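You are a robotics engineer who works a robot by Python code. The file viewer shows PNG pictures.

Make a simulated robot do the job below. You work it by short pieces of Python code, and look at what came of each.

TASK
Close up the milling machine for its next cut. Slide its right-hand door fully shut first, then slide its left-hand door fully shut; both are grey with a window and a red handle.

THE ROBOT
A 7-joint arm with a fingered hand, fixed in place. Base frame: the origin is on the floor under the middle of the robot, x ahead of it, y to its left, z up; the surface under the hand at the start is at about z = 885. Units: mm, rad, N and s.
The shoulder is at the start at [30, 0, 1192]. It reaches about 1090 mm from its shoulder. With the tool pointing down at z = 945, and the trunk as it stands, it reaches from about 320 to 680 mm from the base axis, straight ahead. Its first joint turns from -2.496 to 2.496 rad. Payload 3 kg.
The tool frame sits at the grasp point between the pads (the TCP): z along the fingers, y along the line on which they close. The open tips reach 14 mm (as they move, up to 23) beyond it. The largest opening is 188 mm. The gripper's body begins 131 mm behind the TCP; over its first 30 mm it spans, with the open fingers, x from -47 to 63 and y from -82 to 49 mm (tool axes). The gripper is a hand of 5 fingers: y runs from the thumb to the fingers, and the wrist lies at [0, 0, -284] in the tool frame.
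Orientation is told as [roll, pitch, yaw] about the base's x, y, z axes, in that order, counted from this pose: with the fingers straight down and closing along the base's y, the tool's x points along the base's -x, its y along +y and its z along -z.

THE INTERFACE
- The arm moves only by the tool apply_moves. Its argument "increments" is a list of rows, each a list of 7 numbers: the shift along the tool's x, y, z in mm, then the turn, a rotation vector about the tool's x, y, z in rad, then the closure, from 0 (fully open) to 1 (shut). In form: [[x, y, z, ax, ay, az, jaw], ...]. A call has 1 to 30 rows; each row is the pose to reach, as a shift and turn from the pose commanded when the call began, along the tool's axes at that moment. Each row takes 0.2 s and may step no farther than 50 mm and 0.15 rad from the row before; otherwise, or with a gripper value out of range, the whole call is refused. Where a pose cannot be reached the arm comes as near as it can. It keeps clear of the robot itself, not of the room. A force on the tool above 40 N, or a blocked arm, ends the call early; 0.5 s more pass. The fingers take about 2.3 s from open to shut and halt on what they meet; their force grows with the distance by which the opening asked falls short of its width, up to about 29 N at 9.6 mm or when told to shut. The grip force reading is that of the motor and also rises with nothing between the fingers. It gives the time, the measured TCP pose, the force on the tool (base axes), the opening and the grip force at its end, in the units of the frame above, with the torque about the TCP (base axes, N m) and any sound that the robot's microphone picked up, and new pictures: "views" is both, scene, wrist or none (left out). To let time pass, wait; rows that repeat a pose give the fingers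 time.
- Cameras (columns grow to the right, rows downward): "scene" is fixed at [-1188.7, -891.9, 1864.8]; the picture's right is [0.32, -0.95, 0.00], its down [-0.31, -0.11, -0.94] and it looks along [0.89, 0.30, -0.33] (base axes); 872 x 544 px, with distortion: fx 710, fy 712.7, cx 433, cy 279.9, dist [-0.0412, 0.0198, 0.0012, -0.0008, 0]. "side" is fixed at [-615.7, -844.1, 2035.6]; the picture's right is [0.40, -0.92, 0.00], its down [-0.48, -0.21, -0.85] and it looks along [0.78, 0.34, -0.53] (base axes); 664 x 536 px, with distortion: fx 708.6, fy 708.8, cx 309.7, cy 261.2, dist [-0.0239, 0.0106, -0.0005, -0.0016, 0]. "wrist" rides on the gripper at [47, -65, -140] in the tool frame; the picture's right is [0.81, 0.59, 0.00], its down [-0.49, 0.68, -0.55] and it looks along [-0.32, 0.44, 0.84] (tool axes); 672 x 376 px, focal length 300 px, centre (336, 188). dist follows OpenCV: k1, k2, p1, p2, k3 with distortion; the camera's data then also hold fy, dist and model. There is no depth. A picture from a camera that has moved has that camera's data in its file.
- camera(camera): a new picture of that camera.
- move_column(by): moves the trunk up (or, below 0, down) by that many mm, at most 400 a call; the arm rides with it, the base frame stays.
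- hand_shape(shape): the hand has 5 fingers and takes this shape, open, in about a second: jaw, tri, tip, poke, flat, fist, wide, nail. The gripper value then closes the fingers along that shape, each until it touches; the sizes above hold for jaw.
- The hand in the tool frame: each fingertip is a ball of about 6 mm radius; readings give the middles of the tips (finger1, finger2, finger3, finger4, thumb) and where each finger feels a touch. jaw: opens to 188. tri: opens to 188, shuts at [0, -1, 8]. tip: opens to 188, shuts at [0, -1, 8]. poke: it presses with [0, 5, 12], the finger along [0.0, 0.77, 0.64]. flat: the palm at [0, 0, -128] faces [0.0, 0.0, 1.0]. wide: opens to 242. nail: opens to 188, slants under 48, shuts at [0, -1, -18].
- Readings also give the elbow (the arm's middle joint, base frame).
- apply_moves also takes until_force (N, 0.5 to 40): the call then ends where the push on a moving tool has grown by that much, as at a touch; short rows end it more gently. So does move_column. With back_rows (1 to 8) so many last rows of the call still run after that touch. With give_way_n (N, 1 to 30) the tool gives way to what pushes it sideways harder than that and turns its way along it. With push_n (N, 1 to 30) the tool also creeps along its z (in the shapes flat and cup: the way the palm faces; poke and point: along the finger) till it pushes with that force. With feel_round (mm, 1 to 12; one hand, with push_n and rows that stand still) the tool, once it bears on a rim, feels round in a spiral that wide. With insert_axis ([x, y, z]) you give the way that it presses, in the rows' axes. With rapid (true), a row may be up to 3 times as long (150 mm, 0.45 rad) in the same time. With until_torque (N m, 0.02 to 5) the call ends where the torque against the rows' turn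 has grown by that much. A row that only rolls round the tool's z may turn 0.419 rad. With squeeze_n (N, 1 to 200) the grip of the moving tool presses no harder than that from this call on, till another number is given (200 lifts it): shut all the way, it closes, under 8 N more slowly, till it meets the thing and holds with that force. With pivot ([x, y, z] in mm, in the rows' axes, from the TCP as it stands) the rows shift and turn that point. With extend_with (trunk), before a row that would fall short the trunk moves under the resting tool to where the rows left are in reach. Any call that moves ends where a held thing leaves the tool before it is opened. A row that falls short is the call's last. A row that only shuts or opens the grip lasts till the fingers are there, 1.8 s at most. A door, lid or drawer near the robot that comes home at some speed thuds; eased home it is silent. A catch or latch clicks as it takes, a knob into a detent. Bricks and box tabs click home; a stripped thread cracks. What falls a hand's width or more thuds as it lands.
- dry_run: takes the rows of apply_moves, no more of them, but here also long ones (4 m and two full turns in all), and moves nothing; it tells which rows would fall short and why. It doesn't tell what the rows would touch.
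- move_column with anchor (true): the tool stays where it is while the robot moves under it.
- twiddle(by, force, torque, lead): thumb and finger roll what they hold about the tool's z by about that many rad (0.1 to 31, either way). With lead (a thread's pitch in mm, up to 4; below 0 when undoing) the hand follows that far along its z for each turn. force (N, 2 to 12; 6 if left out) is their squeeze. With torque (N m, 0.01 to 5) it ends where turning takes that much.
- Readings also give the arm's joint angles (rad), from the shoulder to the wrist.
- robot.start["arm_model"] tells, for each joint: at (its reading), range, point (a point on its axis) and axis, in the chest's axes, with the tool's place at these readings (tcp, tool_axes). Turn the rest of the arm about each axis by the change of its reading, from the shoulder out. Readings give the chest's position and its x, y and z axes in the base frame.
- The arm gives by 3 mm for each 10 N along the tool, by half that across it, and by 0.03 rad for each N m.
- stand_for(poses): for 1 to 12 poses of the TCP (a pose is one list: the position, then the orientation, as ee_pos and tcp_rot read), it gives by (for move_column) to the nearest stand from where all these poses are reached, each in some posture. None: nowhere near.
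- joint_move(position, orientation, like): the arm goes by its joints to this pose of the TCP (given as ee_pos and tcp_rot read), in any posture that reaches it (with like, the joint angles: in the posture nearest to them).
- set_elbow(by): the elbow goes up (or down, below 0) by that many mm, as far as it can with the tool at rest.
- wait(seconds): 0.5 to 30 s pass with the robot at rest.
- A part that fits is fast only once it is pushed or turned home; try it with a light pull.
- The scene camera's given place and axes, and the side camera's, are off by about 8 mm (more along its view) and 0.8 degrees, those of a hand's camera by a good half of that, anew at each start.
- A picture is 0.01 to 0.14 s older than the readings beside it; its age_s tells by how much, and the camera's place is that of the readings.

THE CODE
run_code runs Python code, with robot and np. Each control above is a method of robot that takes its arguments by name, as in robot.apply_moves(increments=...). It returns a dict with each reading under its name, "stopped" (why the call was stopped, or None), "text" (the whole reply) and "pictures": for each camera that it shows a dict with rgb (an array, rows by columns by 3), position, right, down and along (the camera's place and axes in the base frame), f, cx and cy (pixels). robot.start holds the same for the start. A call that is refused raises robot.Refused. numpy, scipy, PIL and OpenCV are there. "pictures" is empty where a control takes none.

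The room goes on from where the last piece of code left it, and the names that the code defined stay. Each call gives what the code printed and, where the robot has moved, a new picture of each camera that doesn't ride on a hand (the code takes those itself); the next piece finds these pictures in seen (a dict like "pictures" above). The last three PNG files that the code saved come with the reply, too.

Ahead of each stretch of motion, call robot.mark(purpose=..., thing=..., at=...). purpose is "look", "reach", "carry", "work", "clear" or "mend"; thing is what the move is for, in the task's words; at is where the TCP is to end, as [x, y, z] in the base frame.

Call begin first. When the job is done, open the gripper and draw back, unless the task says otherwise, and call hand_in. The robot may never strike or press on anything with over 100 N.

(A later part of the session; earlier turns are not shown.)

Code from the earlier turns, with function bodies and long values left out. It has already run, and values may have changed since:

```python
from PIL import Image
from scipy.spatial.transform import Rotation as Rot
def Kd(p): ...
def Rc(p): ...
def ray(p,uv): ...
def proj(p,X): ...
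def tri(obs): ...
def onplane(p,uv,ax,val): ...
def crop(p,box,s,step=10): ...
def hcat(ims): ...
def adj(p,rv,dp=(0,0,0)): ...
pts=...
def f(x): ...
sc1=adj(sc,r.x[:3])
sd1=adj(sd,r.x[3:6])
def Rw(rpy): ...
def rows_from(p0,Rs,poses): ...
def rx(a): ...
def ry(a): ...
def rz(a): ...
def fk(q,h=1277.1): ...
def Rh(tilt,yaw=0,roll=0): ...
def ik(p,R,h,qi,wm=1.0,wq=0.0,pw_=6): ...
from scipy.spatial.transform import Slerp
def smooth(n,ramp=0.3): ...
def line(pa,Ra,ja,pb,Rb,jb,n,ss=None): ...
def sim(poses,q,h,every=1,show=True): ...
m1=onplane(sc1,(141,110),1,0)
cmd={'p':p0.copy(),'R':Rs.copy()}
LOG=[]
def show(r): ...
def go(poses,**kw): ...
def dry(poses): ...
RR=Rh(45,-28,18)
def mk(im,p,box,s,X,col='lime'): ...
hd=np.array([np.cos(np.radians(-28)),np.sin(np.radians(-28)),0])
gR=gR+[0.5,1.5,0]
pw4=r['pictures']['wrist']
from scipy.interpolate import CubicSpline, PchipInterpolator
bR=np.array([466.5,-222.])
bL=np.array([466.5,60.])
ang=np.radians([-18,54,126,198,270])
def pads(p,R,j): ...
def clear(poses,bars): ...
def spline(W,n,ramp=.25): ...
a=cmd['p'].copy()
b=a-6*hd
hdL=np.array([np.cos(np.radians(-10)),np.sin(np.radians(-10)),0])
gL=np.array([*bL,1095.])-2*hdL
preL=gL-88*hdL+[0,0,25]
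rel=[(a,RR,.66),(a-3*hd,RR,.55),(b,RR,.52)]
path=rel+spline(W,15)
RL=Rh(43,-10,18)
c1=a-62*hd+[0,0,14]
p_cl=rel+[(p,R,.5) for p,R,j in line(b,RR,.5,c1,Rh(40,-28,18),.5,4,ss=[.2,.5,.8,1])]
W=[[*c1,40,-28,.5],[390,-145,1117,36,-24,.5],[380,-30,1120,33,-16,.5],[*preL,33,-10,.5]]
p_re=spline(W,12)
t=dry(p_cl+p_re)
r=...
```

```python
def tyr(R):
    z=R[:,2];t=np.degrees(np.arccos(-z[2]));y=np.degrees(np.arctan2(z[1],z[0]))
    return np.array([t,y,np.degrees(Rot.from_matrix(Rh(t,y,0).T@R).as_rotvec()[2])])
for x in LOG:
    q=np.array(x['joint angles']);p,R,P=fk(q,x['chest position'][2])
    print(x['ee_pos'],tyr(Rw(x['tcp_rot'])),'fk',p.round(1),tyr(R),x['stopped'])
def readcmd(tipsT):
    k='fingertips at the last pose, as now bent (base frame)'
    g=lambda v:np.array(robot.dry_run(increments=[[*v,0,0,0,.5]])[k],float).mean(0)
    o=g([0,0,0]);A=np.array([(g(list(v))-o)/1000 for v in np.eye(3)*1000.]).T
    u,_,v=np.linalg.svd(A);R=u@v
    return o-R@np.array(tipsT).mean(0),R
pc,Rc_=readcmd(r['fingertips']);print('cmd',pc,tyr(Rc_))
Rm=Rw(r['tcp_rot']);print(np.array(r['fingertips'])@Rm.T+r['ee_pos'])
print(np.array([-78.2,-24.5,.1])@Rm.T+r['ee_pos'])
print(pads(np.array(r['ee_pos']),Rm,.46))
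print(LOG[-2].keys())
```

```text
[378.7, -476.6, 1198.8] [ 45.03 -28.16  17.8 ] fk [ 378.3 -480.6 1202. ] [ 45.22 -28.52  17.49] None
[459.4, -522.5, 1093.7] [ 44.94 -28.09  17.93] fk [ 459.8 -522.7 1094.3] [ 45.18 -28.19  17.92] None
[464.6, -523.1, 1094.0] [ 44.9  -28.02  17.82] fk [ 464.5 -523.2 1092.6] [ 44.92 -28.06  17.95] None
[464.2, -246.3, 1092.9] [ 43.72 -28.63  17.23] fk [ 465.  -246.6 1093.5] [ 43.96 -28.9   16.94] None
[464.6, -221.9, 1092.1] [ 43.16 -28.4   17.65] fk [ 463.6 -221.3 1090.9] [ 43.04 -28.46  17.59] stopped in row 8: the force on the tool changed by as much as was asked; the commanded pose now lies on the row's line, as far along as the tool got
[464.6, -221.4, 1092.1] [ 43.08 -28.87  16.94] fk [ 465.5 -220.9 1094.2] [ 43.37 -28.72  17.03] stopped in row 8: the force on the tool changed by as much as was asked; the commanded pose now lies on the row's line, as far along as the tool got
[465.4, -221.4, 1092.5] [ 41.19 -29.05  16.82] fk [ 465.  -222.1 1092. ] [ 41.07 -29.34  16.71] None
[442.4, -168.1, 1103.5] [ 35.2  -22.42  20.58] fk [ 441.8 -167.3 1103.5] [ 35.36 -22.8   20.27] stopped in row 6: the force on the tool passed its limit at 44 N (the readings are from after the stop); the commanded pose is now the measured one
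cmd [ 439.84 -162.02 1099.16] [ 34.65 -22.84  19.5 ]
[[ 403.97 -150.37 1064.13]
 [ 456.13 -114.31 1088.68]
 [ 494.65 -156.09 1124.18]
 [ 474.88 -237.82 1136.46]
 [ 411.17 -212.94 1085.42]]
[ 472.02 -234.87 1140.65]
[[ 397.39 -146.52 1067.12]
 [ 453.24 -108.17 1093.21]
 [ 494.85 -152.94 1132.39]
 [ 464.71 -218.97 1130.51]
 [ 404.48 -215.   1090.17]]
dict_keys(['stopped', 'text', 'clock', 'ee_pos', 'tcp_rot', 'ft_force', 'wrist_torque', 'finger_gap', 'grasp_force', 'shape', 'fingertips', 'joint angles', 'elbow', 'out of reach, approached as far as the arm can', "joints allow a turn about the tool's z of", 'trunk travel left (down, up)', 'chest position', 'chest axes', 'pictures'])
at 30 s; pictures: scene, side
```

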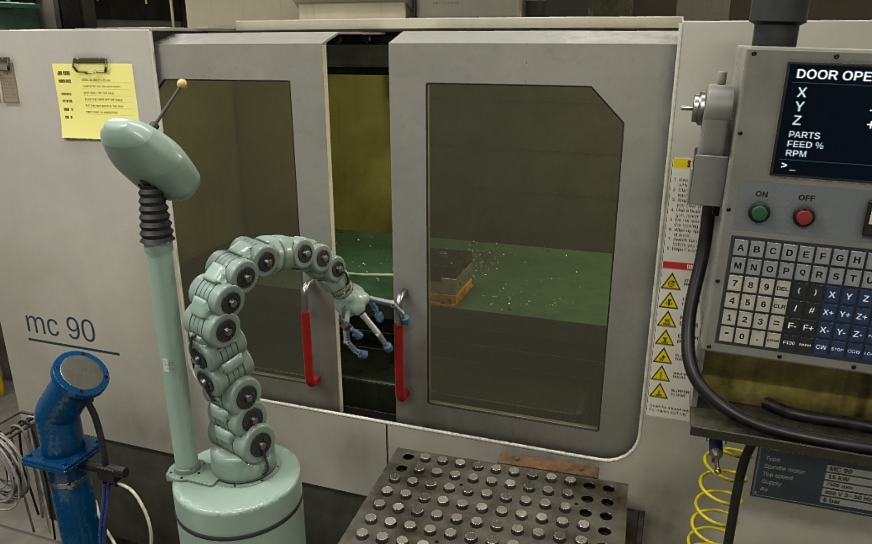

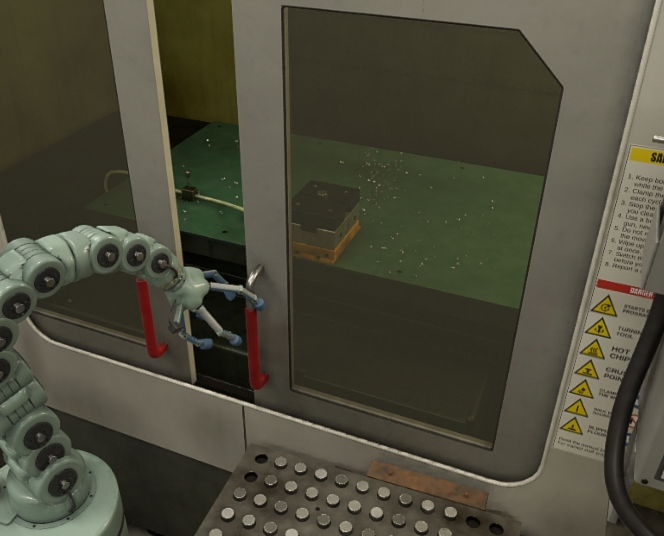

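```python
def go(poses,**kw):
    rows=rows_from(cmd['p'],cmd['R'],poses)
    r=robot.apply_moves(increments=rows,**kw)
    short=any('out of reach' in k for k in r)
    r['ok']=r['stopped'] is None and not short
    if r['ok']: cmd['p']=np.array(poses[-1][0],float);cmd['R']=poses[-1][1]
    else: cmd['p'],cmd['R']=readcmd(r['fingertips'])
    LOG.append(r);show(r);print('OK',r['ok'],'meas',tyr(Rw(r['tcp_rot'])),'cmd',cmd['p'],tyr(cmd['R']));return r
cmd['p'],cmd['R']=pc,Rc_
R1=Rh(34,-23,18)
xy=[(438.5,-168),(436,-177),(431,-185),(422,-190),(409,-190),(397,-187),(390,-184)]
sl=Slerp([0,1],Rot.from_matrix([Rc_,R1]))
path=[(np.array([x,y,1099+2.5*i]),sl((i+1)/7).as_matrix(),.47) for i,(x,y) in enumerate(xy)]
clear(path,[bR]);t=dry(path)
if t.startswith('every'):
    robot.mark(purpose='mend',thing='right-hand door handle',at=[float(x) for x in path[-1][0]])
    r=go(path,views='wrist')
    Image.fromarray(r['pictures']['wrist']['rgb']).resize((1344,752),Image.LANCZOS).save('w2.png')
```

```text
[ 438. -168. 1099.] 0.47 door 18 bars [-18]
[ 436. -177. 1102.] 0.47 door 20 bars [-16]
[ 431. -185. 1104.] 0.47 door 25 bars [-8]
[ 422. -190. 1106.] 0.47 door 34 bars [2]
[ 409. -190. 1109.] 0.47 door 47 bars [13]
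[ 397. -187. 1112.] 0.47 door 59 bars [23]
[ 390. -184. 1114.] 0.47 door 66 bars [29]
every row is in reach
fingertips at the last pose, as now bent (base frame): [[350.0, -168.0, 1076.0], [402.0, -131.0, 1099.0], [442.0, -170.0, 1133.0], [425.0, -251.0, 1146.0], [360.0, -231.0, 1098.0]]
clock: 33.6
ee_pos: [389.4, -183.2, 1112.4]
tcp_rot: [0.207, -0.558, -0.779]
ft_force: [0.0, -0.1, -0.3]
wrist_torque: [-0.01, 0.03, 0.0]
finger_gap: 99.4
grasp_force: 0.1
shape: jaw
fingertips: [[52.8, -17.3, 7.3], [32.3, 45.3, 6.7], [-33.6, 44.8, 7.5], [-53.4, -17.0, 6.7], [0.3, -55.9, 8.0]]
joint angles: [0.422, -0.108, 0.11, 0.494, -0.257, 0.304, -1.169]
elbow: [38.4, -45.2, 1419.4]
joints allow a turn about the tool's z of: [0.524, -2.443]
trunk travel left (down, up): [-21.0, 469.0]
chest position: [-0.2, 0.2, 996.9]
chest axes: [[1.0, 0.0, -0.0002], [0.0, 1.0, 0.0], [0.0002, 0.0, 1.0]]
stops so far: 1, the hardest at 44 N
OK True meas [ 33.88 -23.    18.23] cmd [ 390. -184. 1114.] [ 34. -23.  18.]
at 34 s; pictures: scene, side, w2.png
```

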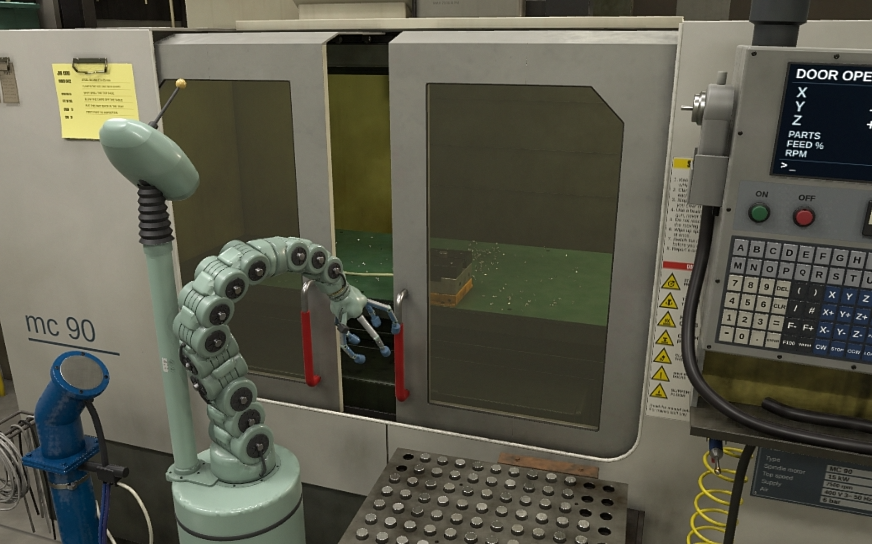

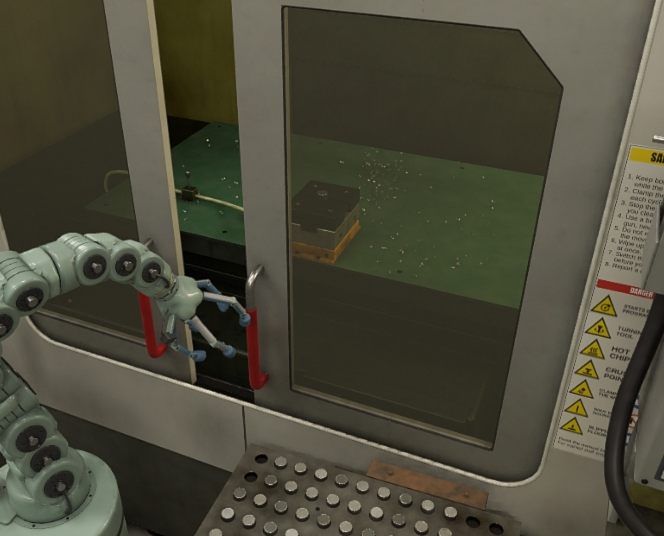

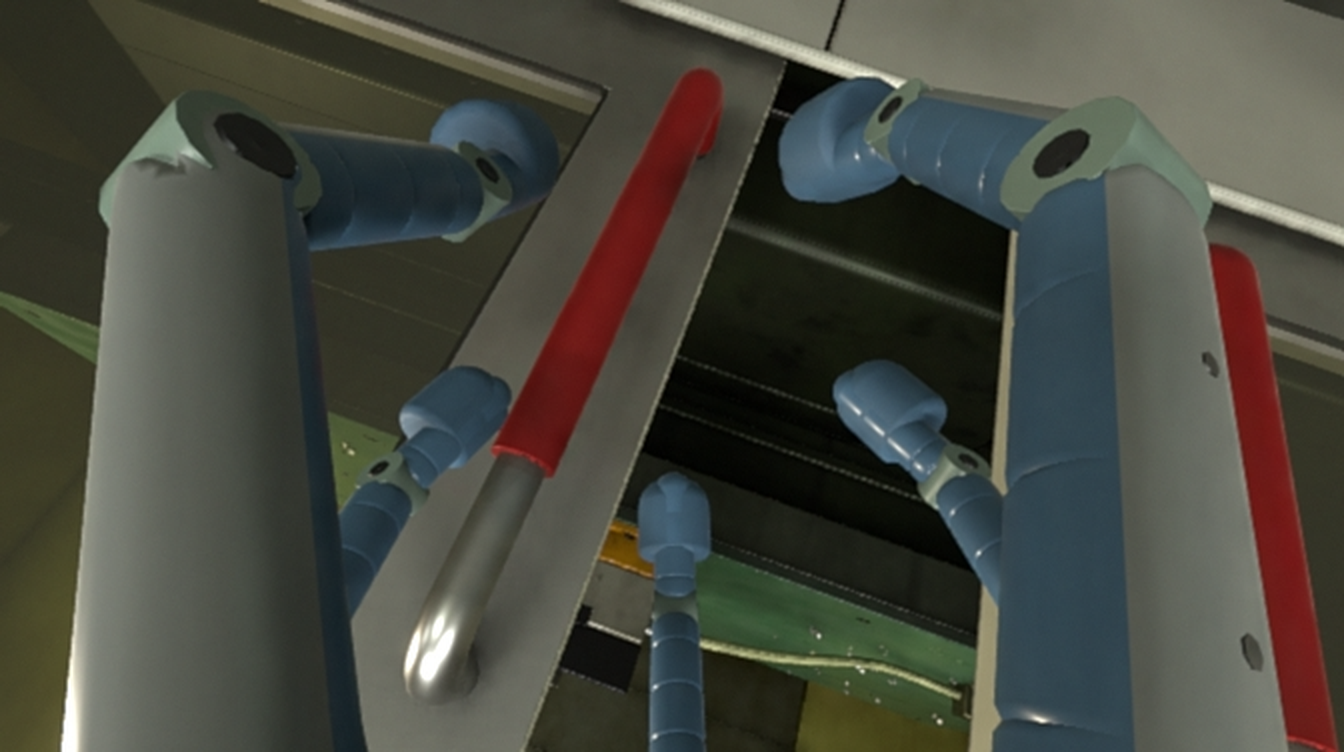

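```python
pw6=r['pictures']['wrist'];qn=np.array(r['joint angles'])
for tl in (45,50,55,60):
    R_=Rh(tl,-28,18);print(tl,ik(np.array([464,-221,1095.]),R_,997,qn,wm=1,wq=1))
    print(robot.dry_run(increments=rows_from(cmd['p'],cmd['R'],[(np.array([464,-221,1095.]),R_,.5)]*2))['text'].split('\n')[0])
print('L redtop',tri([(sc1,pts['L_redtop'][0]),(sd1,pts['L_redtop'][1]),(pw6,(656,373))]))
print('L bar',[onplane(pw6,uv,0,466.5).round(1) for uv in [(617,135),(637,250),(655,360)]])
print('R bar',[onplane(pw6,uv,0,466.5).round(1) for uv in [(263,229),(305,137),(348,46)]])
print('R edge',onplane(pw6,(391.5,33),0,521),'seam',onplane(pw6,(415,24),0,508))
for tl,yl,z in ((40,-10,1105),(38,-10,1110),(38,0,1110),(36,-10,1110)):
    q=qn.copy();print(tl,yl,z)
    for P,t_ in (([385,-60,z+15],30),([385,75,z+15],30),([465,60,z],tl),([465,-30,z],tl),([465,-120,z],tl),([385,-105,z+20],30)):
        q,e=ik(np.array(P,float),Rh(t_,yl,18),997,q,wm=1,wq=3);PP=fk(q,997)[2]
        print('  ',q,round(e,1),'mast',np.linalg.norm(PP[:,:2]-m1[:2],axis=1).min().round())
```

```text
45 (array([ 0.44, -0.07,  0.03,  0.53, -0.2 ,  0.14, -1.07]), np.float64(0.0021142464338006215))
every row is in reach
50 (array([ 0.45, -0.09,  0.01,  0.57, -0.18,  0.08, -1.06]), np.float64(0.004793135322890315))
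every row is in reach
55 (array([ 0.45, -0.1 , -0.02,  0.61, -0.15,  0.02, -1.06]), np.float64(0.010929241589774206))
every row is in reach
60 (array([ 0.44, -0.11, -0.04,  0.64, -0.11, -0.05, -1.06]), np.float64(0.02391402938569278))
would fall short: row 1, 2 (row 1: the arm would meet the robot's body; short by 19.0 mm and 0.105 rad; no clear posture reaches the last pose from here; it does with the tool turned by [-0.07, 0.122, -0.209] rad about the base axes; with extend_with the robot looks for a place from which the rows are in reach)
L redtop (array([ 448.49,   48.33, 1140.13]), [2.2, 3.9, 2.9])
L bar [array([466.5,  66.5, 915.7]), array([ 466.5,   71.7, 1042. ]), array([ 466.5,   74.3, 1126.1])]
R bar [array([ 466.5, -222.2, 1138.7]), array([ 466.5, -224.5, 1050.9]), array([ 466.5, -226.3,  925.3])]
R edge [ 521.   -192.5   802.82] seam [ 508.   -166.38  787.08]
40 -10 1105
   [ 0.11 -0.13  0.04  0.49 -0.13  0.35 -1.15] 0.0 mast 94.0
   [-0.29 -0.11 -0.19  0.47  0.17  0.38 -0.87] 0.0 mast 103.0
   [-0.26 -0.09 -0.21  0.51  0.16  0.25 -0.88] 0.0 mast 123.0
   [ 0.   -0.1  -0.06  0.53 -0.    0.22 -1.08] 0.0 mast 116.0
   [ 0.28 -0.09  0.1   0.51 -0.17  0.22 -1.28] 0.0 mast 124.0
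   [ 0.26 -0.12  0.1   0.47 -0.16  0.36 -1.29] 0.0 mast 102.0
38 -10 1110
   [ 0.11 -0.13  0.04  0.48 -0.13  0.36 -1.15] 0.0 mast 95.0
   [-0.27 -0.11 -0.19  0.46  0.18  0.39 -0.88] 0.0 mast 104.0
   [-0.23 -0.08 -0.19  0.49  0.15  0.27 -0.9 ] 0.0 mast 130.0
   [ 0.01 -0.09 -0.05  0.51 -0.01  0.25 -1.09] 0.0 mast 123.0
   [ 0.27 -0.08  0.09  0.49 -0.17  0.25 -1.28] 0.0 mast 131.0
   [ 0.26 -0.12  0.1   0.47 -0.16  0.37 -1.29] 0.0 mast 102.0
38 0 1110
   [ 0.14 -0.13  0.14  0.48 -0.23  0.37 -1.31] 0.0 mast 95.0
   [-0.26 -0.12 -0.1   0.48  0.08  0.37 -1.04] 0.0 mast 100.0
   [-0.19 -0.09 -0.08  0.5   0.05  0.25 -1.08] 0.0 mast 124.0
   [ 0.07 -0.09  0.07  0.51 -0.12  0.25 -1.27] 0.0 mast 121.0
   [ 0.29 -0.07  0.21  0.48 -0.28  0.27 -1.47] 0.0 mast 132.0
   [ 0.27 -0.12  0.19  0.46 -0.26  0.39 -1.45] 0.0 mast 103.0
36 -10 1110
   [ 0.11 -0.13  0.04  0.48 -0.13  0.36 -1.15] 0.0 mast 95.0
   [-0.27 -0.11 -0.19  0.46  0.18  0.39 -0.88] 0.0 mast 104.0
   [-0.21 -0.07 -0.18  0.47  0.14  0.29 -0.9 ] 0.0 mast 136.0
   [ 0.02 -0.08 -0.04  0.49 -0.01  0.27 -1.09] 0.0 mast 130.0
   [ 0.25 -0.07  0.09  0.48 -0.17  0.27 -1.28] 0.0 mast 137.0
   [ 0.25 -0.12  0.1   0.47 -0.17  0.37 -1.28] 0.0 mast 102.0
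at 34 s; pictures: scene, side
```

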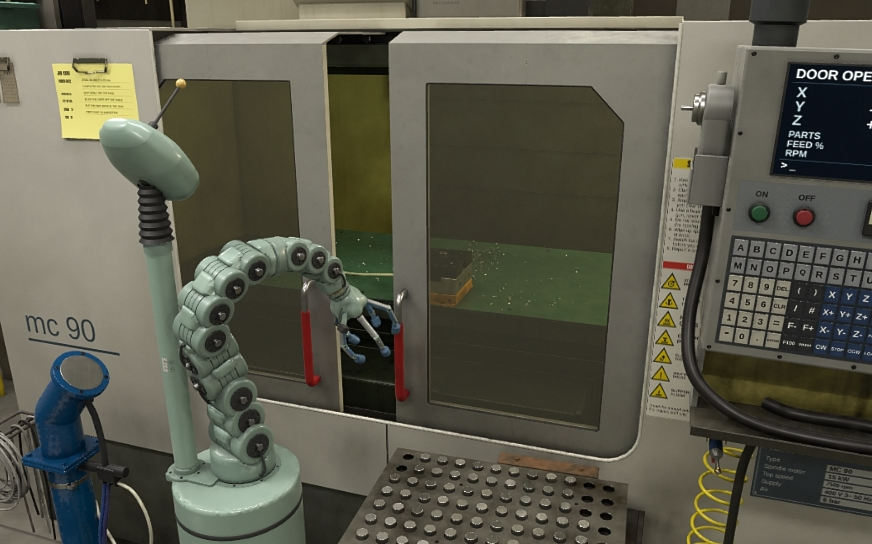

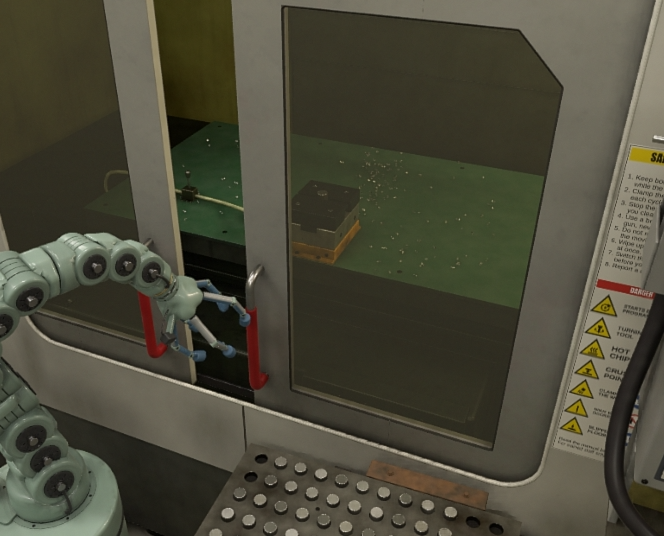

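```python
bL=np.array([466.5,62.])
gL=np.array([*bL,1100.])-1*hdL;preL=gL-84*hdL+[0,0,18]
W=[[*cmd['p'],34,-23,.47],[384,-120,1116,31,-20,.5],[380,-20,1118,29,-14,.5],[*preL,31,-10,.5]]
p_re=spline(W,12)
clear(p_re,[bR,bL])
RL=Rh(40,-10,18)
t=dry(p_re+[(gL,RL,.5),(gL+[0,-90,0],RL,1),(gL+[0,-185,0],RL,1)])
if t.startswith('every'):
    robot.mark(purpose='reach',thing='left-hand door handle',at=[float(x) for x in preL])
    r=go(p_re,views='wrist')
    pw5=r['pictures']['wrist']
    im=Image.fromarray(pw5['rgb']).resize((1344,752),Image.LANCZOS)
    mk(im,pw5,(0,0,672,376),2,[[*bL,z] for z in range(978,1200,20)],'cyan').save('w2.png')
```

```text
[ 389. -176. 1114.] 0.48 door 67 bars [28, 167]
[ 387. -159. 1115.] 0.49 door 70 bars [32, 153]
[ 385. -133. 1116.] 0.5 door 73 bars [45, 132]
[ 383. -107. 1116.] 0.5 door 75 bars [64, 112]
[ 382.  -80. 1117.] 0.5 door 77 bars [87, 93]
[ 381.  -54. 1118.] 0.5 door 78 bars [111, 76]
[ 380.  -27. 1118.] 0.5 door 79 bars [136, 52]
[ 380.   -1. 1118.] 0.5 door 80 bars [161, 30]
[ 381.   25. 1118.] 0.5 door 80 bars [187, 15]
[ 381.   51. 1118.] 0.5 door 80 bars [213, 16]
[ 382.   68. 1118.] 0.5 door 79 bars [230, 25]
[ 383.   77. 1118.] 0.5 door 79 bars [238, 31]
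every row is in reach
fingertips at the last pose, as now bent (base frame): [[428.0, -117.0, 1059.0], [466.0, -70.0, 1083.0], [510.0, -98.0, 1123.0], [498.0, -162.0, 1124.0], [448.0, -175.0, 1083.0]]
clock: 36.4
ee_pos: [383.3, 65.9, 1116.5]
tcp_rot: [0.175, -0.509, -0.544]
ft_force: [0.7, 0.3, -0.8]
wrist_torque: [0.02, 0.01, 0.01]
finger_gap: 94.2
grasp_force: 0.2
shape: jaw
fingertips: [[49.8, -16.2, 7.2], [31.3, 42.8, 7.0], [-30.7, 43.2, 8.1], [-51.3, -16.4, 7.2], [-0.5, -53.2, 7.7]]
joint angles: [-0.353, -0.12, -0.14, 0.483, 0.007, 0.367, -0.759]
elbow: [24.1, 52.8, 1421.2]
joints allow a turn about the tool's z of: [0.0, -3.142]
trunk travel left (down, up): [-21.0, 469.0]
chest position: [-0.3, 0.3, 997.4]
chest axes: [[1.0, 0.0, -0.0001], [0.0, 1.0, -0.0001], [0.0001, 0.0001, 1.0]]
stops so far: 2, the hardest at 44 N
stopped in row 12: the arm was blocked (arm near the robot's body); the commanded pose is now the measured one
OK False meas [ 30.7  -11.23  17.33] cmd [ 382.04   64.43 1116.85] [ 30.77 -11.24  17.29]
at 36 s; pictures: scene, side, w2.png
```

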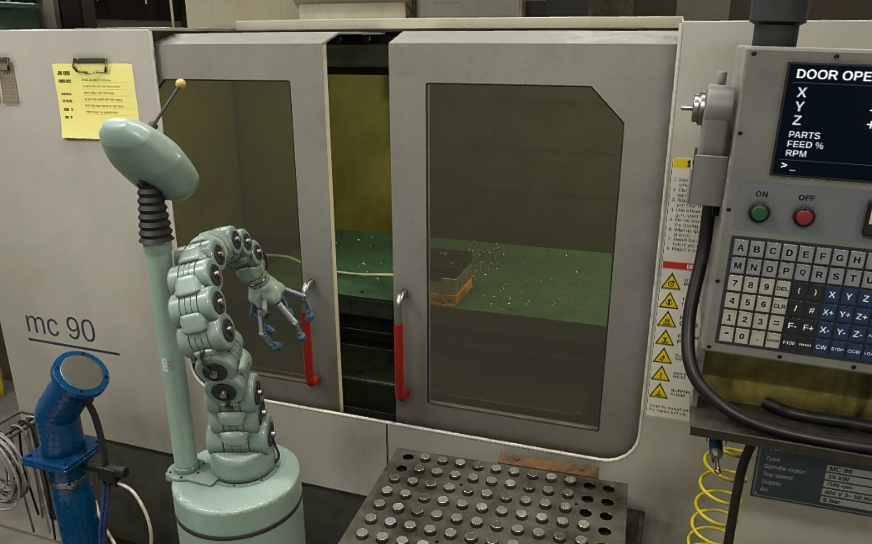

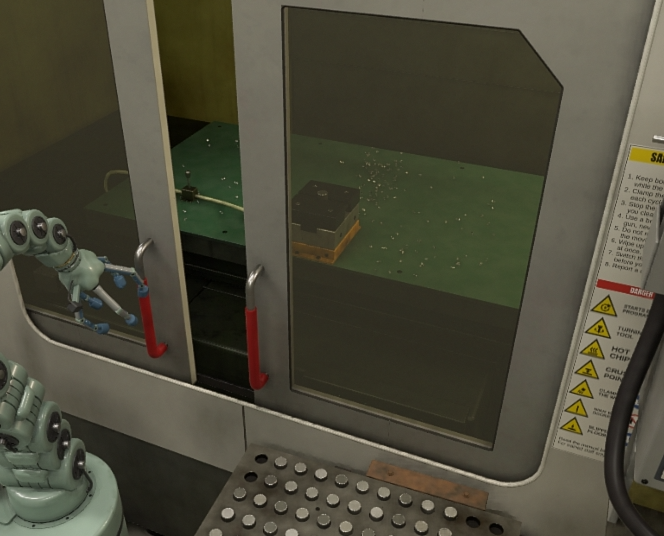

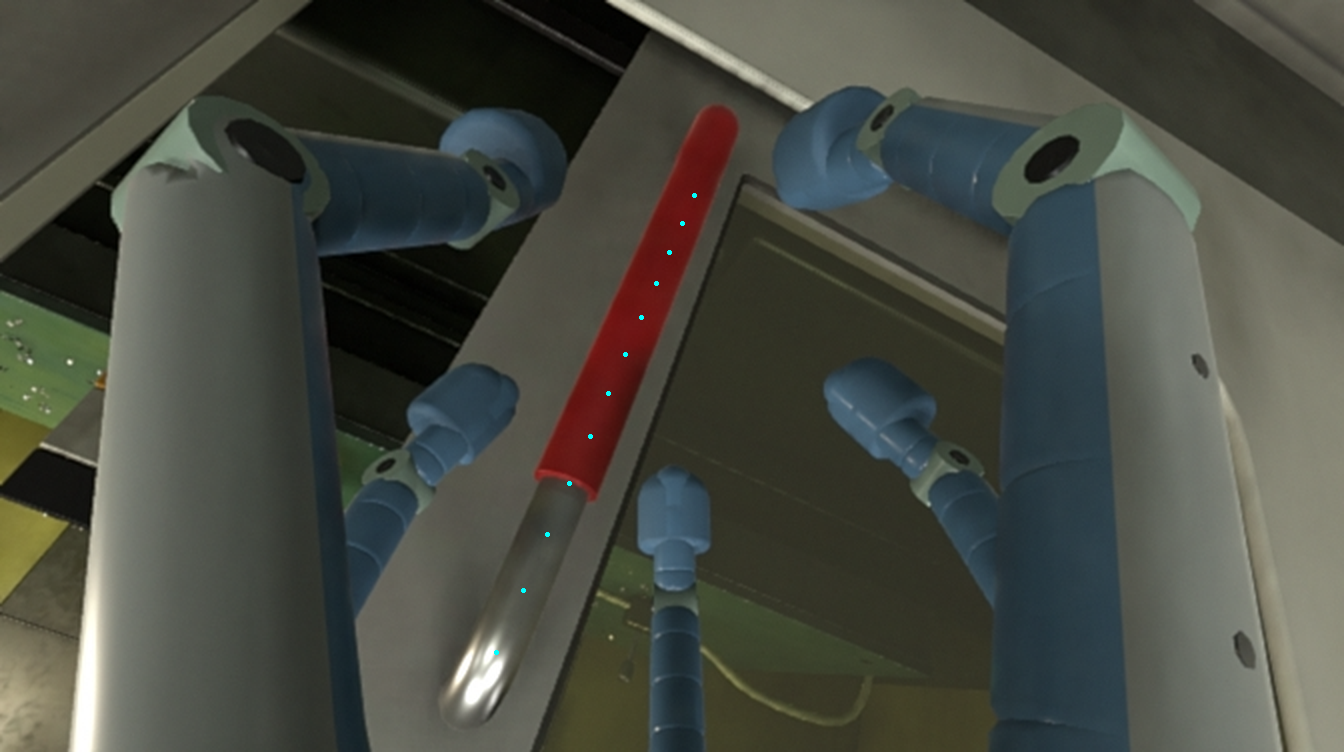

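```python
qn=np.array(r['joint angles'])
def mast(q): return np.linalg.norm(fk(q,997)[2][:,:2]-m1[:2],axis=1).min().round()
print('now',mast(qn),'before',[mast(np.array(x['joint angles'])) for x in LOG[-5:-1]])
print([onplane(pw5,uv,0,466.5).round(1) for uv in [(283.5,243),(318,155),(358,63)]])
bL=np.array([466.5,60.3]);hdL=np.array([np.cos(np.radians(-11)),np.sin(np.radians(-11)),0])
gL=np.array([*bL,1102.])-1.5*hdL;RL=Rh(38,-11,18);aL=gL-6*hdL
W=[[*cmd['p'],30.8,-11.2,.5],[405,67,1112,31,-11,.5],[425,68,1108,33,-11,.5],[*aL,38,-11,.54]]
path=spline(W,8)
clear(path,[bL]);q=qn.copy()
for p,R,j in path[1::2]+[(gL+[0,-y,0],RL,1) for y in (0,60,120,180)]:
    q,e=ik(p,R,997,q,wm=1,wq=3);print(p,q,mast(q))
t=dry(path)
if t.startswith('every'):
    robot.mark(purpose='reach',thing='left-hand door handle',at=[float(x) for x in gL])
    r=go(path,views='wrist')
    pw7=r['pictures']['wrist']
    im=Image.fromarray(pw7['rgb']).resize((1344,752),Image.LANCZOS)
    mk(im,pw7,(0,0,672,376),2,[[*bL,z] for z in range(978,1200,20)],'cyan').save('w2.png')
```

```text
now 101.0 before [np.float64(148.0), np.float64(154.0), np.float64(137.0), np.float64(112.0)]
[array([ 466.5,   61.9, 1139.6]), array([ 466.5,   59. , 1056. ]), array([466.5,  58.4, 924.1])]
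[ 387.   65. 1116.] 0.5 door 75 bars [20]
[ 397.   66. 1114.] 0.5 door 64 bars [14]
[ 409.   67. 1111.] 0.5 door 53 bars [10]
[ 421.   68. 1109.] 0.5 door 41 bars [8]
[ 432.   68. 1107.] 0.5 door 30 bars [9]
[ 444.   66. 1105.] 0.51 door 20 bars [10]
[ 455.   63. 1103.] 0.53 door 12 bars [15]
[ 459.   62. 1102.] 0.54 door 8 bars [17]
[ 397.2    66.33 1113.62] [-0.33 -0.11 -0.13  0.48  0.    0.36 -0.75] 110.0
[ 420.7    67.93 1108.82] [-0.32 -0.09 -0.14  0.48  0.    0.33 -0.75] 121.0
[ 444.06   65.89 1104.53] [-0.31 -0.08 -0.15  0.49 -0.    0.3  -0.74] 126.0
[ 459.14   61.73 1102.  ] [-0.3  -0.08 -0.16  0.5  -0.    0.27 -0.74] 128.0
[ 465.03   60.59 1102.  ] [-0.29 -0.07 -0.15  0.49 -0.01  0.26 -0.75] 132.0
[ 465.03    0.59 1102.  ] [-0.13 -0.09 -0.06  0.51 -0.11  0.25 -0.87] 125.0
[ 465.03  -59.41 1102.  ] [ 0.05 -0.09  0.03  0.51 -0.22  0.24 -1.  ] 123.0
[ 465.03 -119.41 1102.  ] [ 0.22 -0.08  0.13  0.5  -0.33  0.24 -1.14] 129.0
every row is in reach
fingertips at the last pose, as now bent (base frame): [[423.0, 69.0, 1064.0], [460.0, 113.0, 1086.0], [503.0, 85.0, 1122.0], [491.0, 24.0, 1123.0], [442.0, 14.0, 1085.0]]
clock: 38.5
ee_pos: [459.6, 59.5, 1099.9]
tcp_rot: [0.232, -0.619, -0.585]
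ft_force: [0.1, 0.4, 0.2]
wrist_torque: [0.0, 0.02, -0.01]
finger_gap: 86.5
grasp_force: 0.1
shape: jaw
fingertips: [[47.4, -15.0, 7.6], [28.9, 40.3, 8.1], [-28.8, 40.8, 7.5], [-47.1, -14.6, 7.5], [0.0, -50.5, 8.1]]
joint angles: [-0.319, -0.077, -0.133, 0.497, -0.079, 0.269, -0.689]
elbow: [74.5, 65.7, 1411.2]
joints allow a turn about the tool's z of: [0.0, -2.967]
the forearm leant on something, up to 7 N
trunk travel left (down, up): [-21.0, 469.0]
chest position: [-0.3, 0.2, 997.4]
chest axes: [[1.0, 0.0, -0.0002], [0.0, 1.0, 0.0], [0.0002, 0.0, 1.0]]
stops so far: 2, the hardest at 44 N
OK True meas [ 37.57 -11.36  17.89] cmd [ 459.14   61.73 1102.  ] [ 38. -11.  18.]
at 38 s; pictures: scene, side, w2.png
```

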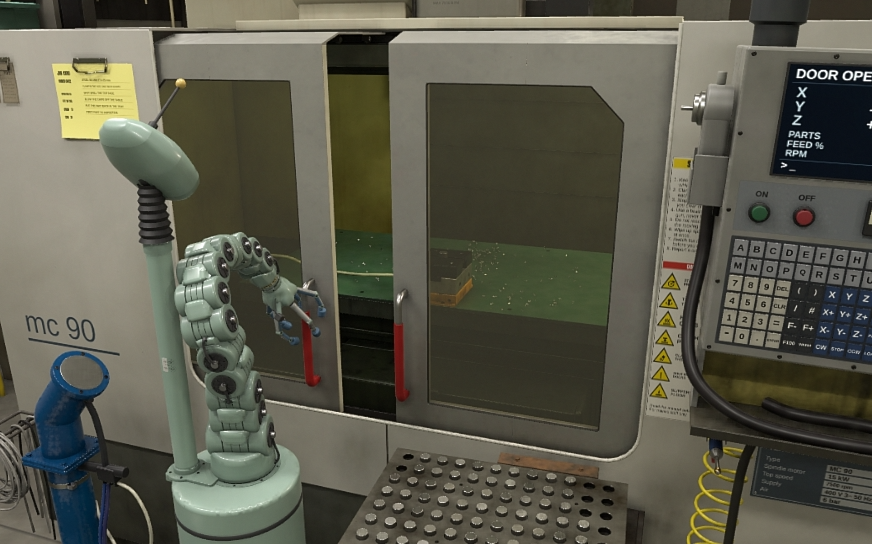

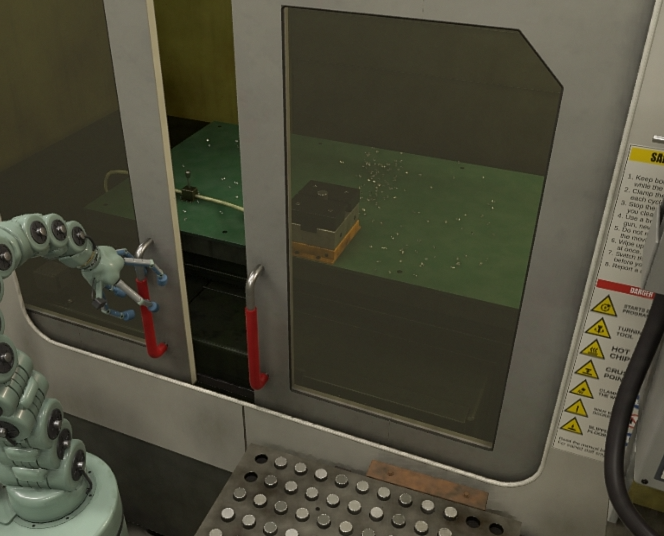

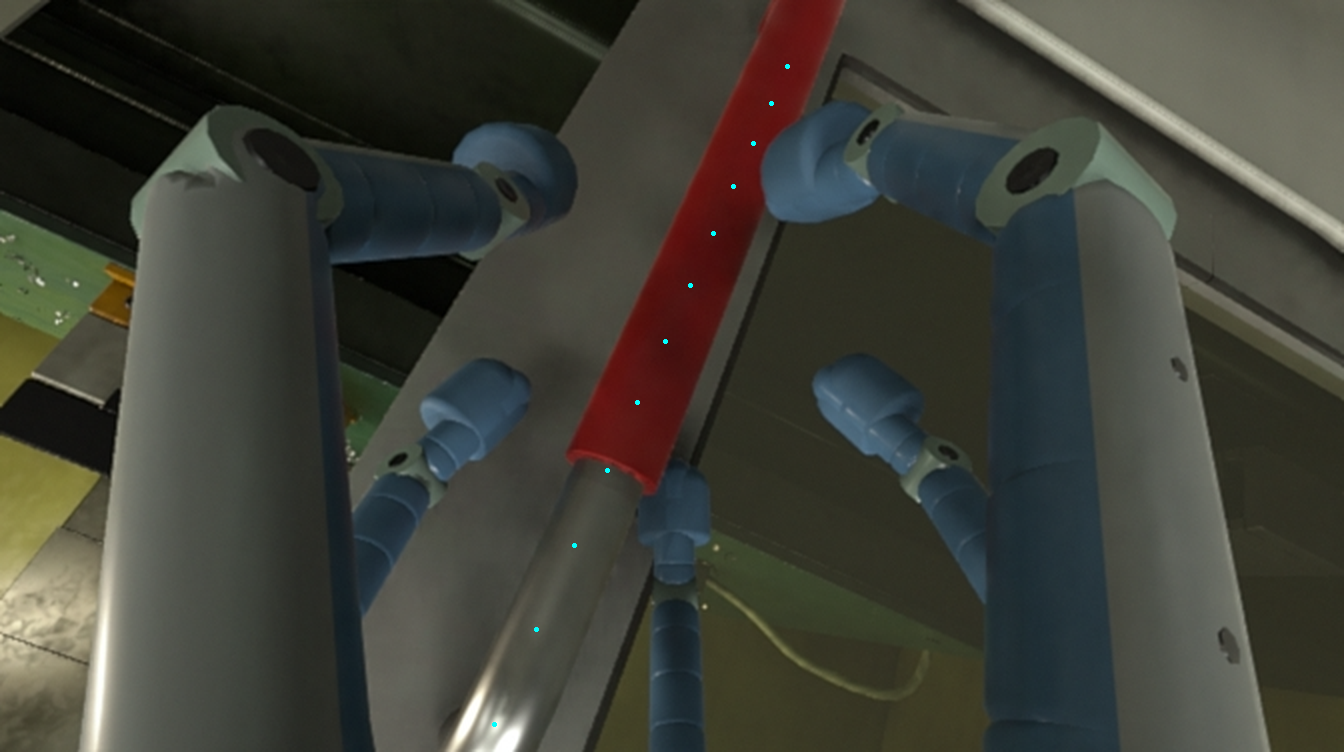

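```python
scn=dict(sc1,rgb=seen['scene']['rgb'])
hcat([crop(sc1,(90,0,290,400),3,20),crop(scn,(90,100,330,500),3,20)]).save('a.png')
up=dict(sc1,position=sc1['position']+np.array([0,0,280.]))
print('label',tri([(sc1,(151,241)),(up,(165,364))]),'base',tri([(sc1,(172,360)),(up,(185,469))]),'neck',tri([(sc1,(139,103)),(up,(156,244))]),'nose',tri([(sc1,(168,60)),(up,(183,201))]))
for x in LOG[-3:]:
    print(fk(np.array(x['joint angles']),997)[2].round().T)
```

```text
label (array([ -40.56,  123.5 , 1465.85]), [2.7, 2.7]) base (array([ -28.29,  119.82, 1189.83]), [2.0, 2.0]) neck (array([ -59.6 ,   90.2 , 1747.92]), [1.0, 1.0]) nose (array([   5.29,   63.25, 1824.87]), [0.8, 0.8])
[[  30.   24.   12.   -5.  -26.  -48.  -43.  -12.   38.   95.  148.  201.  245.  276.  390.]
 [   0.    3.    8.   16.   18.   13.   -2.  -24.  -48.  -67.  -86. -105. -122. -136. -184.]
 [ 997. 1057. 1116. 1174. 1231. 1287. 1346. 1393. 1417. 1412. 1408. 1386. 1348. 1298. 1112.]]
[[  30.   23.   10.  -10.  -33.  -58.  -56.  -26.   24.   82.  137.  193.  240.  270.  383.]
 [   0.   -3.   -7.  -15.  -14.   -6.   11.   32.   53.   68.   82.   91.   93.   87.   64.]
 [ 997. 1057. 1116. 1173. 1229. 1283. 1342. 1390. 1418. 1419. 1419. 1399. 1360. 1309. 1117.]]
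[[  30.   26.   17.    4.  -12.  -30.  -19.   19.   73.  132.  186.  241.  288.  324.  459.]
 [   0.   -1.   -4.   -9.   -5.    6.   24.   45.   65.   77.   89.   95.   95.   87.   61.]
 [ 997. 1057. 1117. 1176. 1235. 1292. 1348. 1391. 1409. 1399. 1389. 1364. 1327. 1279. 1103.]]
at 38 s; pictures: a.png
```

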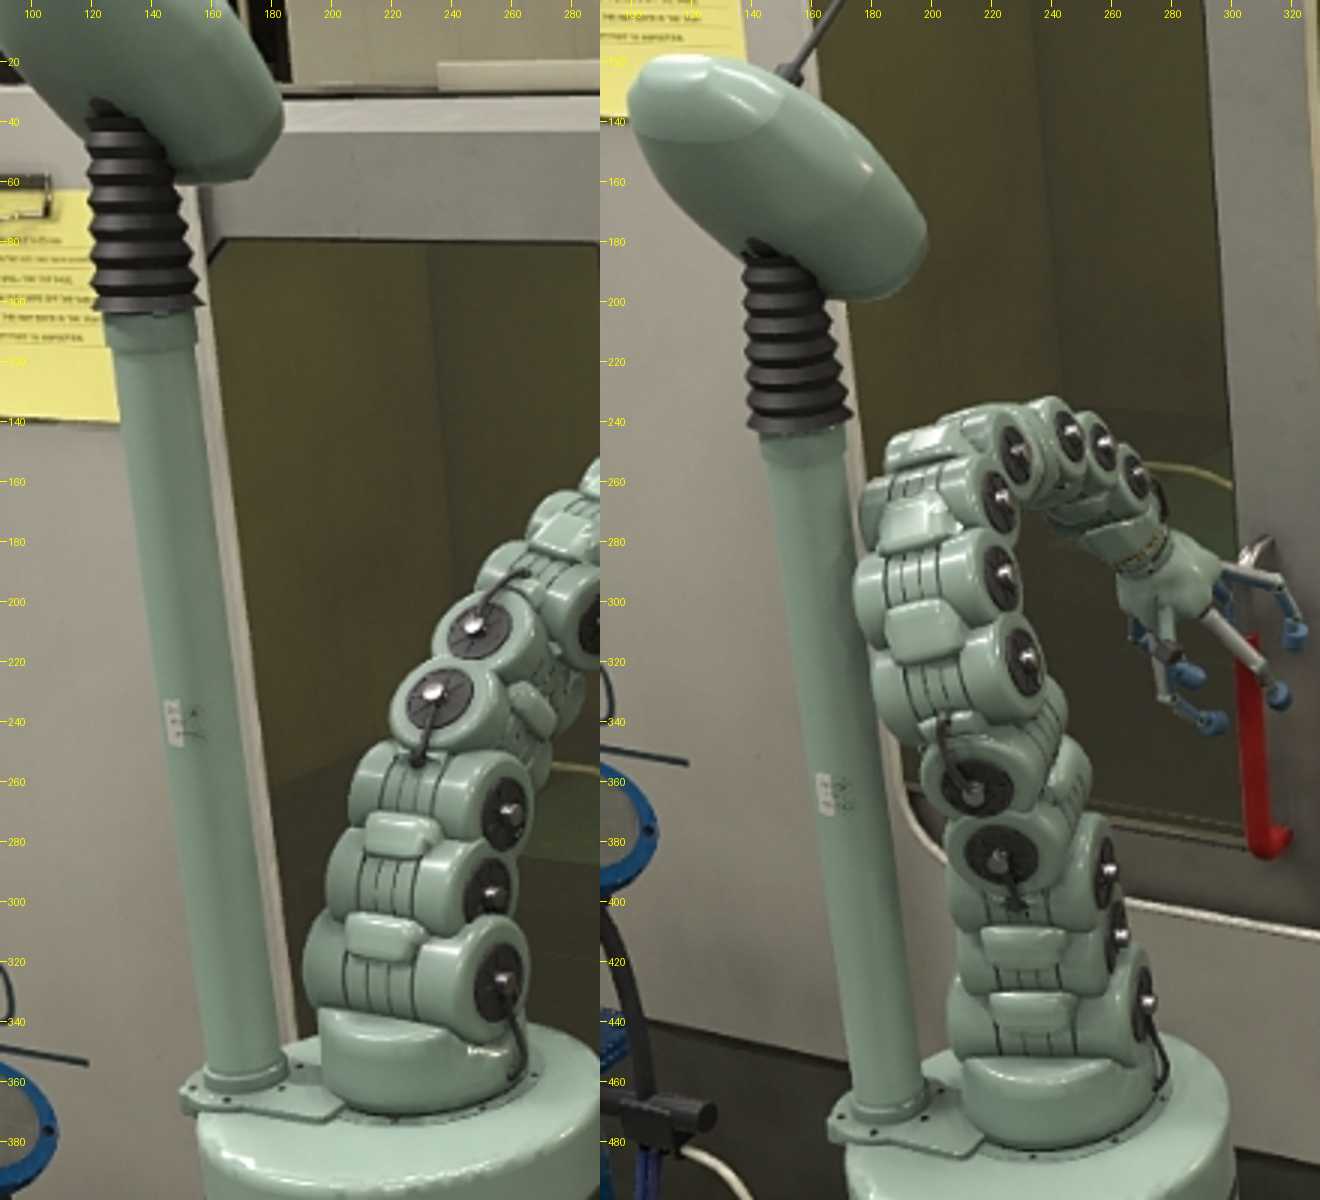

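```python
m1=np.array([-35,120.,0]);qn=np.array(r['joint angles'])
print([mast(np.array(x['joint angles'])) for x in LOG[-6:]])
q=qn.copy()
for p,R in [(gL+[0,-y,0],RL) for y in (0,45,90,135,180)]+[(gL+[-45,-172,5],Rh(33,-11,18)),(gL+[-85,-165,15],Rh(29,-11,18))]:
    q,e=ik(p,R,997,q,wm=1,wq=3);print(p,q,mast(q))
gL=gL+[0,.7,0]
robot.mark(purpose='reach',thing='left-hand door handle',at=[float(x) for x in gL])
a=cmd['p'].copy()
r=go([(a+(gL-a)*.4,RL,.65),(gL,RL,.75),(gL,RL,1.)],views='wrist')
Image.fromarray(r['pictures']['wrist']['rgb']).resize((1344,752),Image.LANCZOS).save('w2.png')
```

```text
[np.float64(107.0), np.float64(112.0), np.float64(112.0), np.float64(103.0), np.float64(88.0), np.float64(92.0)]
[ 465.03   60.59 1102.  ] [-0.31 -0.07 -0.13  0.49 -0.08  0.27 -0.69] 95.0
[ 465.03   15.59 1102.  ] [-0.19 -0.09 -0.07  0.51 -0.16  0.25 -0.78] 111.0
[ 465.03  -29.41 1102.  ] [-0.06 -0.09  0.01  0.51 -0.24  0.24 -0.88] 124.0
[ 465.03  -74.41 1102.  ] [ 0.08 -0.09  0.08  0.51 -0.33  0.24 -0.98] 122.0
[ 465.03 -119.41 1102.  ] [ 0.2  -0.08  0.15  0.5  -0.41  0.25 -1.08] 120.0
[ 420.03 -111.41 1107.  ] [ 0.19 -0.11  0.16  0.49 -0.4   0.31 -1.09] 116.0
[ 380.03 -104.41 1117.  ] [ 0.16 -0.13  0.17  0.48 -0.39  0.37 -1.1 ] 114.0
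clock: 40.9
ee_pos: [464.3, 59.5, 1099.0]
tcp_rot: [0.226, -0.608, -0.578]
ft_force: [-1.3, -3.2, 0.5]
wrist_torque: [0.1, 0.57, -0.05]
finger_gap: 31.6
grasp_force: 28.7
shape: jaw
fingertips: [[21.8, -7.0, 5.3], [8.7, 12.2, 3.7], [-8.6, 13.5, 4.8], [-16.4, -4.9, 5.2], [-0.1, -16.8, 6.7]]
touch: [[21.9, -8.1, 12.1], [7.2, 9.8, 4.7], [-8.5, 11.1, 3.0], [-13.9, -3.5, 3.2], [0.8, -12.9, 5.7]]
joint angles: [-0.304, -0.066, -0.124, 0.49, -0.086, 0.274, -0.698]
elbow: [84.9, 64.4, 1409.2]
joints allow a turn about the tool's z of: [0.0, -2.967]
trunk travel left (down, up): [-21.0, 469.0]
chest position: [-0.4, 0.0, 997.4]
chest axes: [[1.0, 0.0, 0.0], [0.0, 1.0, 0.0002], [0.0, -0.0002, 1.0]]
stops so far: 2, the hardest at 44 N
OK True meas [ 36.88 -11.19  17.85] cmd [ 465.03   61.29 1102.  ] [ 38. -11.  18.]
at 41 s; pictures: scene, side, w2.png
```

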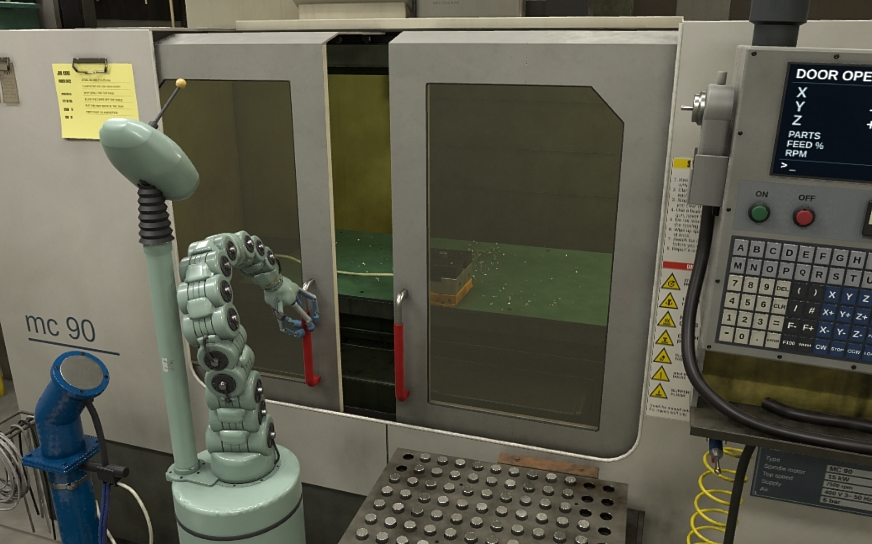

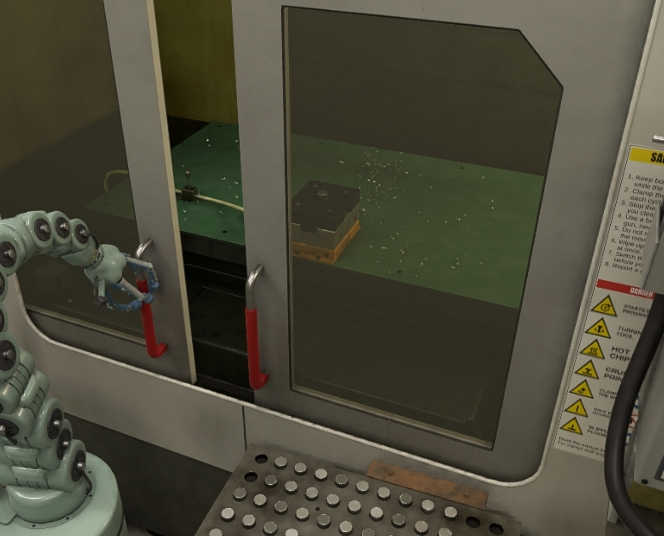

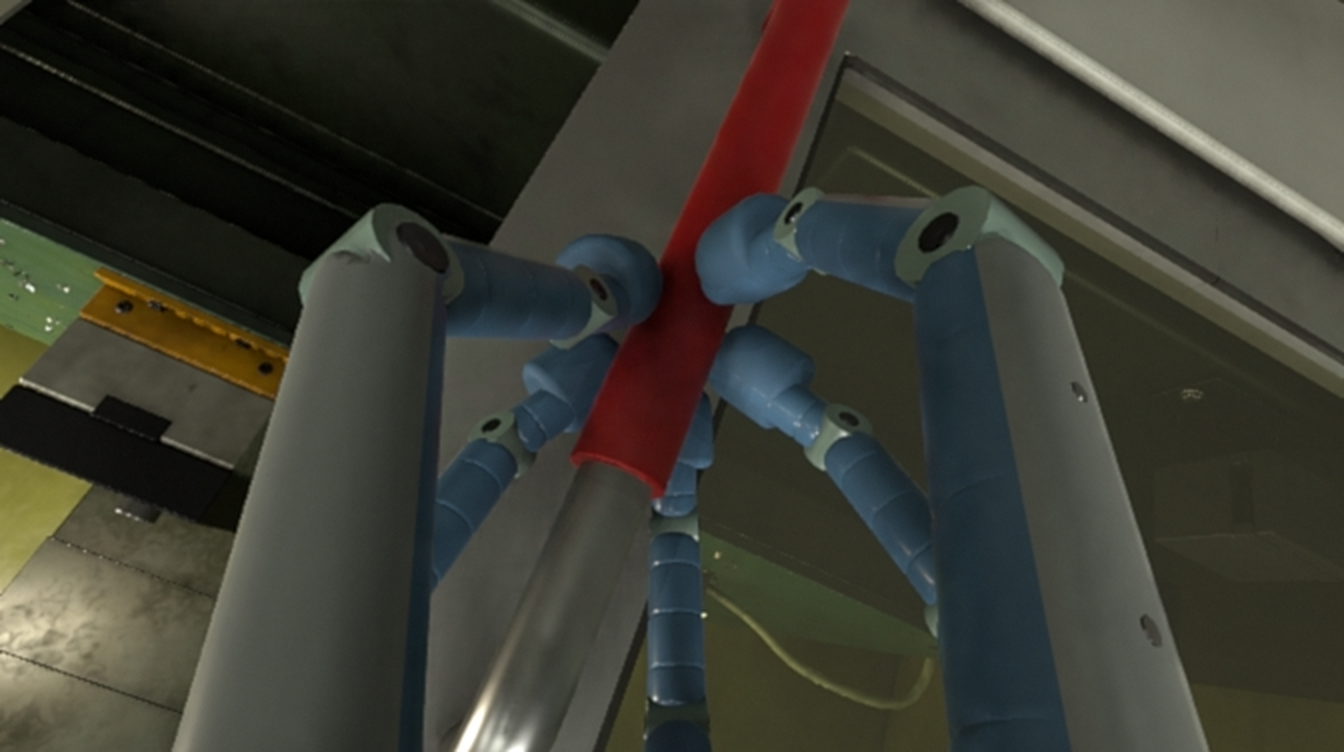

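```python
ref={k:seen[k]['rgb'].copy() for k in ('scene','side')}
e=gL+[0,-150,0]
p_sl=line(gL,RL,1,e,RL,1,14)
t=dry(p_sl)
if t.startswith('every'):
    robot.mark(purpose='work',thing='left-hand door',at=[float(x) for x in gL+[0,-180,0]])
    r=go(p_sl)
    if r['ok'] and abs(r['ft_force'][1])<20 and not any('leant' in k for k in r):
        r=go([(e+[0,-3*(i+1),0],RL,1) for i in range(20)],until_force=min(18,31-abs(r['ft_force'][1])),views='wrist')
        Image.fromarray(r['pictures']['wrist']['rgb']).resize((1344,752),Image.LANCZOS).save('w2.png')
```

```text
every row is in reach
fingertips at the last pose, as now bent (base frame): [[450.0, -86.0, 1084.0], [466.0, -75.0, 1096.0], [479.0, -82.0, 1106.0], [477.0, -101.0, 1106.0], [461.0, -105.0, 1094.0]]
clock: 44.1
ee_pos: [464.1, -83.5, 1099.3]
tcp_rot: [0.236, -0.599, -0.579]
ft_force: [-0.2, 11.6, 0.4]
wrist_torque: [0.23, 0.69, 0.0]
finger_gap: 31.6
grasp_force: 29.0
shape: jaw
fingertips: [[21.8, -7.0, 5.3], [9.8, 13.4, 5.6], [-9.3, 13.5, 4.8], [-15.1, -6.0, 4.2], [0.4, -15.7, 5.7]]
touch: [[21.5, -6.9, 12.1], [8.2, 10.8, 4.9], [-9.4, 10.7, 3.5], [-13.6, -3.8, 2.6], [0.4, -13.2, 6.0]]
joint angles: [0.11, -0.084, 0.112, 0.501, -0.356, 0.255, -1.011]
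elbow: [78.4, -45.9, 1410.5]
joints allow a turn about the tool's z of: [1.396, -2.443]
trunk travel left (down, up): [-21.0, 469.0]
chest position: [0.4, 1.1, 998.0]
chest axes: [[1.0, 0.0, -0.0003], [0.0, 1.0, -0.001], [0.0003, 0.001, 1.0]]
stops so far: 2, the hardest at 44 N
OK True meas [ 36.58 -10.07  18.91] cmd [ 465.03  -88.71 1102.  ] [ 38. -11.  18.]
clock: 47.6
ee_pos: [464.2, -121.7, 1100.7]
tcp_rot: [0.23, -0.598, -0.573]
ft_force: [2.5, 5.8, 0.1]
wrist_torque: [0.11, 0.63, 0.07]
finger_gap: 31.5
grasp_force: 28.9
shape: jaw
fingertips: [[21.8, -7.0, 5.3], [10.6, 12.9, 4.7], [-10.2, 13.9, 4.8], [-15.1, -6.0, 4.2], [-0.5, -14.7, 5.6]]
touch: [[20.6, -5.9, 11.5], [8.0, 10.2, 4.6], [-8.8, 10.0, 3.8], [-13.2, -3.3, 3.1], [1.3, -13.6, 5.9]]
joint angles: [0.197, -0.075, 0.171, 0.49, -0.428, 0.264, -1.094]
elbow: [78.2, -74.2, 1408.2]
joints allow a turn about the tool's z of: [1.571, -2.443]
trunk travel left (down, up): [-21.0, 469.0]
chest position: [0.3, -0.4, 998.0]
chest axes: [[1.0, 0.0, -0.0004], [0.0, 1.0, -0.0003], [0.0004, 0.0003, 1.0]]
heard: click
stops so far: 2, the hardest at 44 N
stopped in row 15: the force on the tool changed by as much as was asked; the commanded pose now lies on the row's line, as far along as the tool got
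OK False meas [ 36.42 -10.25  18.5 ] cmd [ 464.79 -122.45 1101.68] [ 38.01 -11.    18.  ]
at 48 s; pictures: scene, side, w2.png
```

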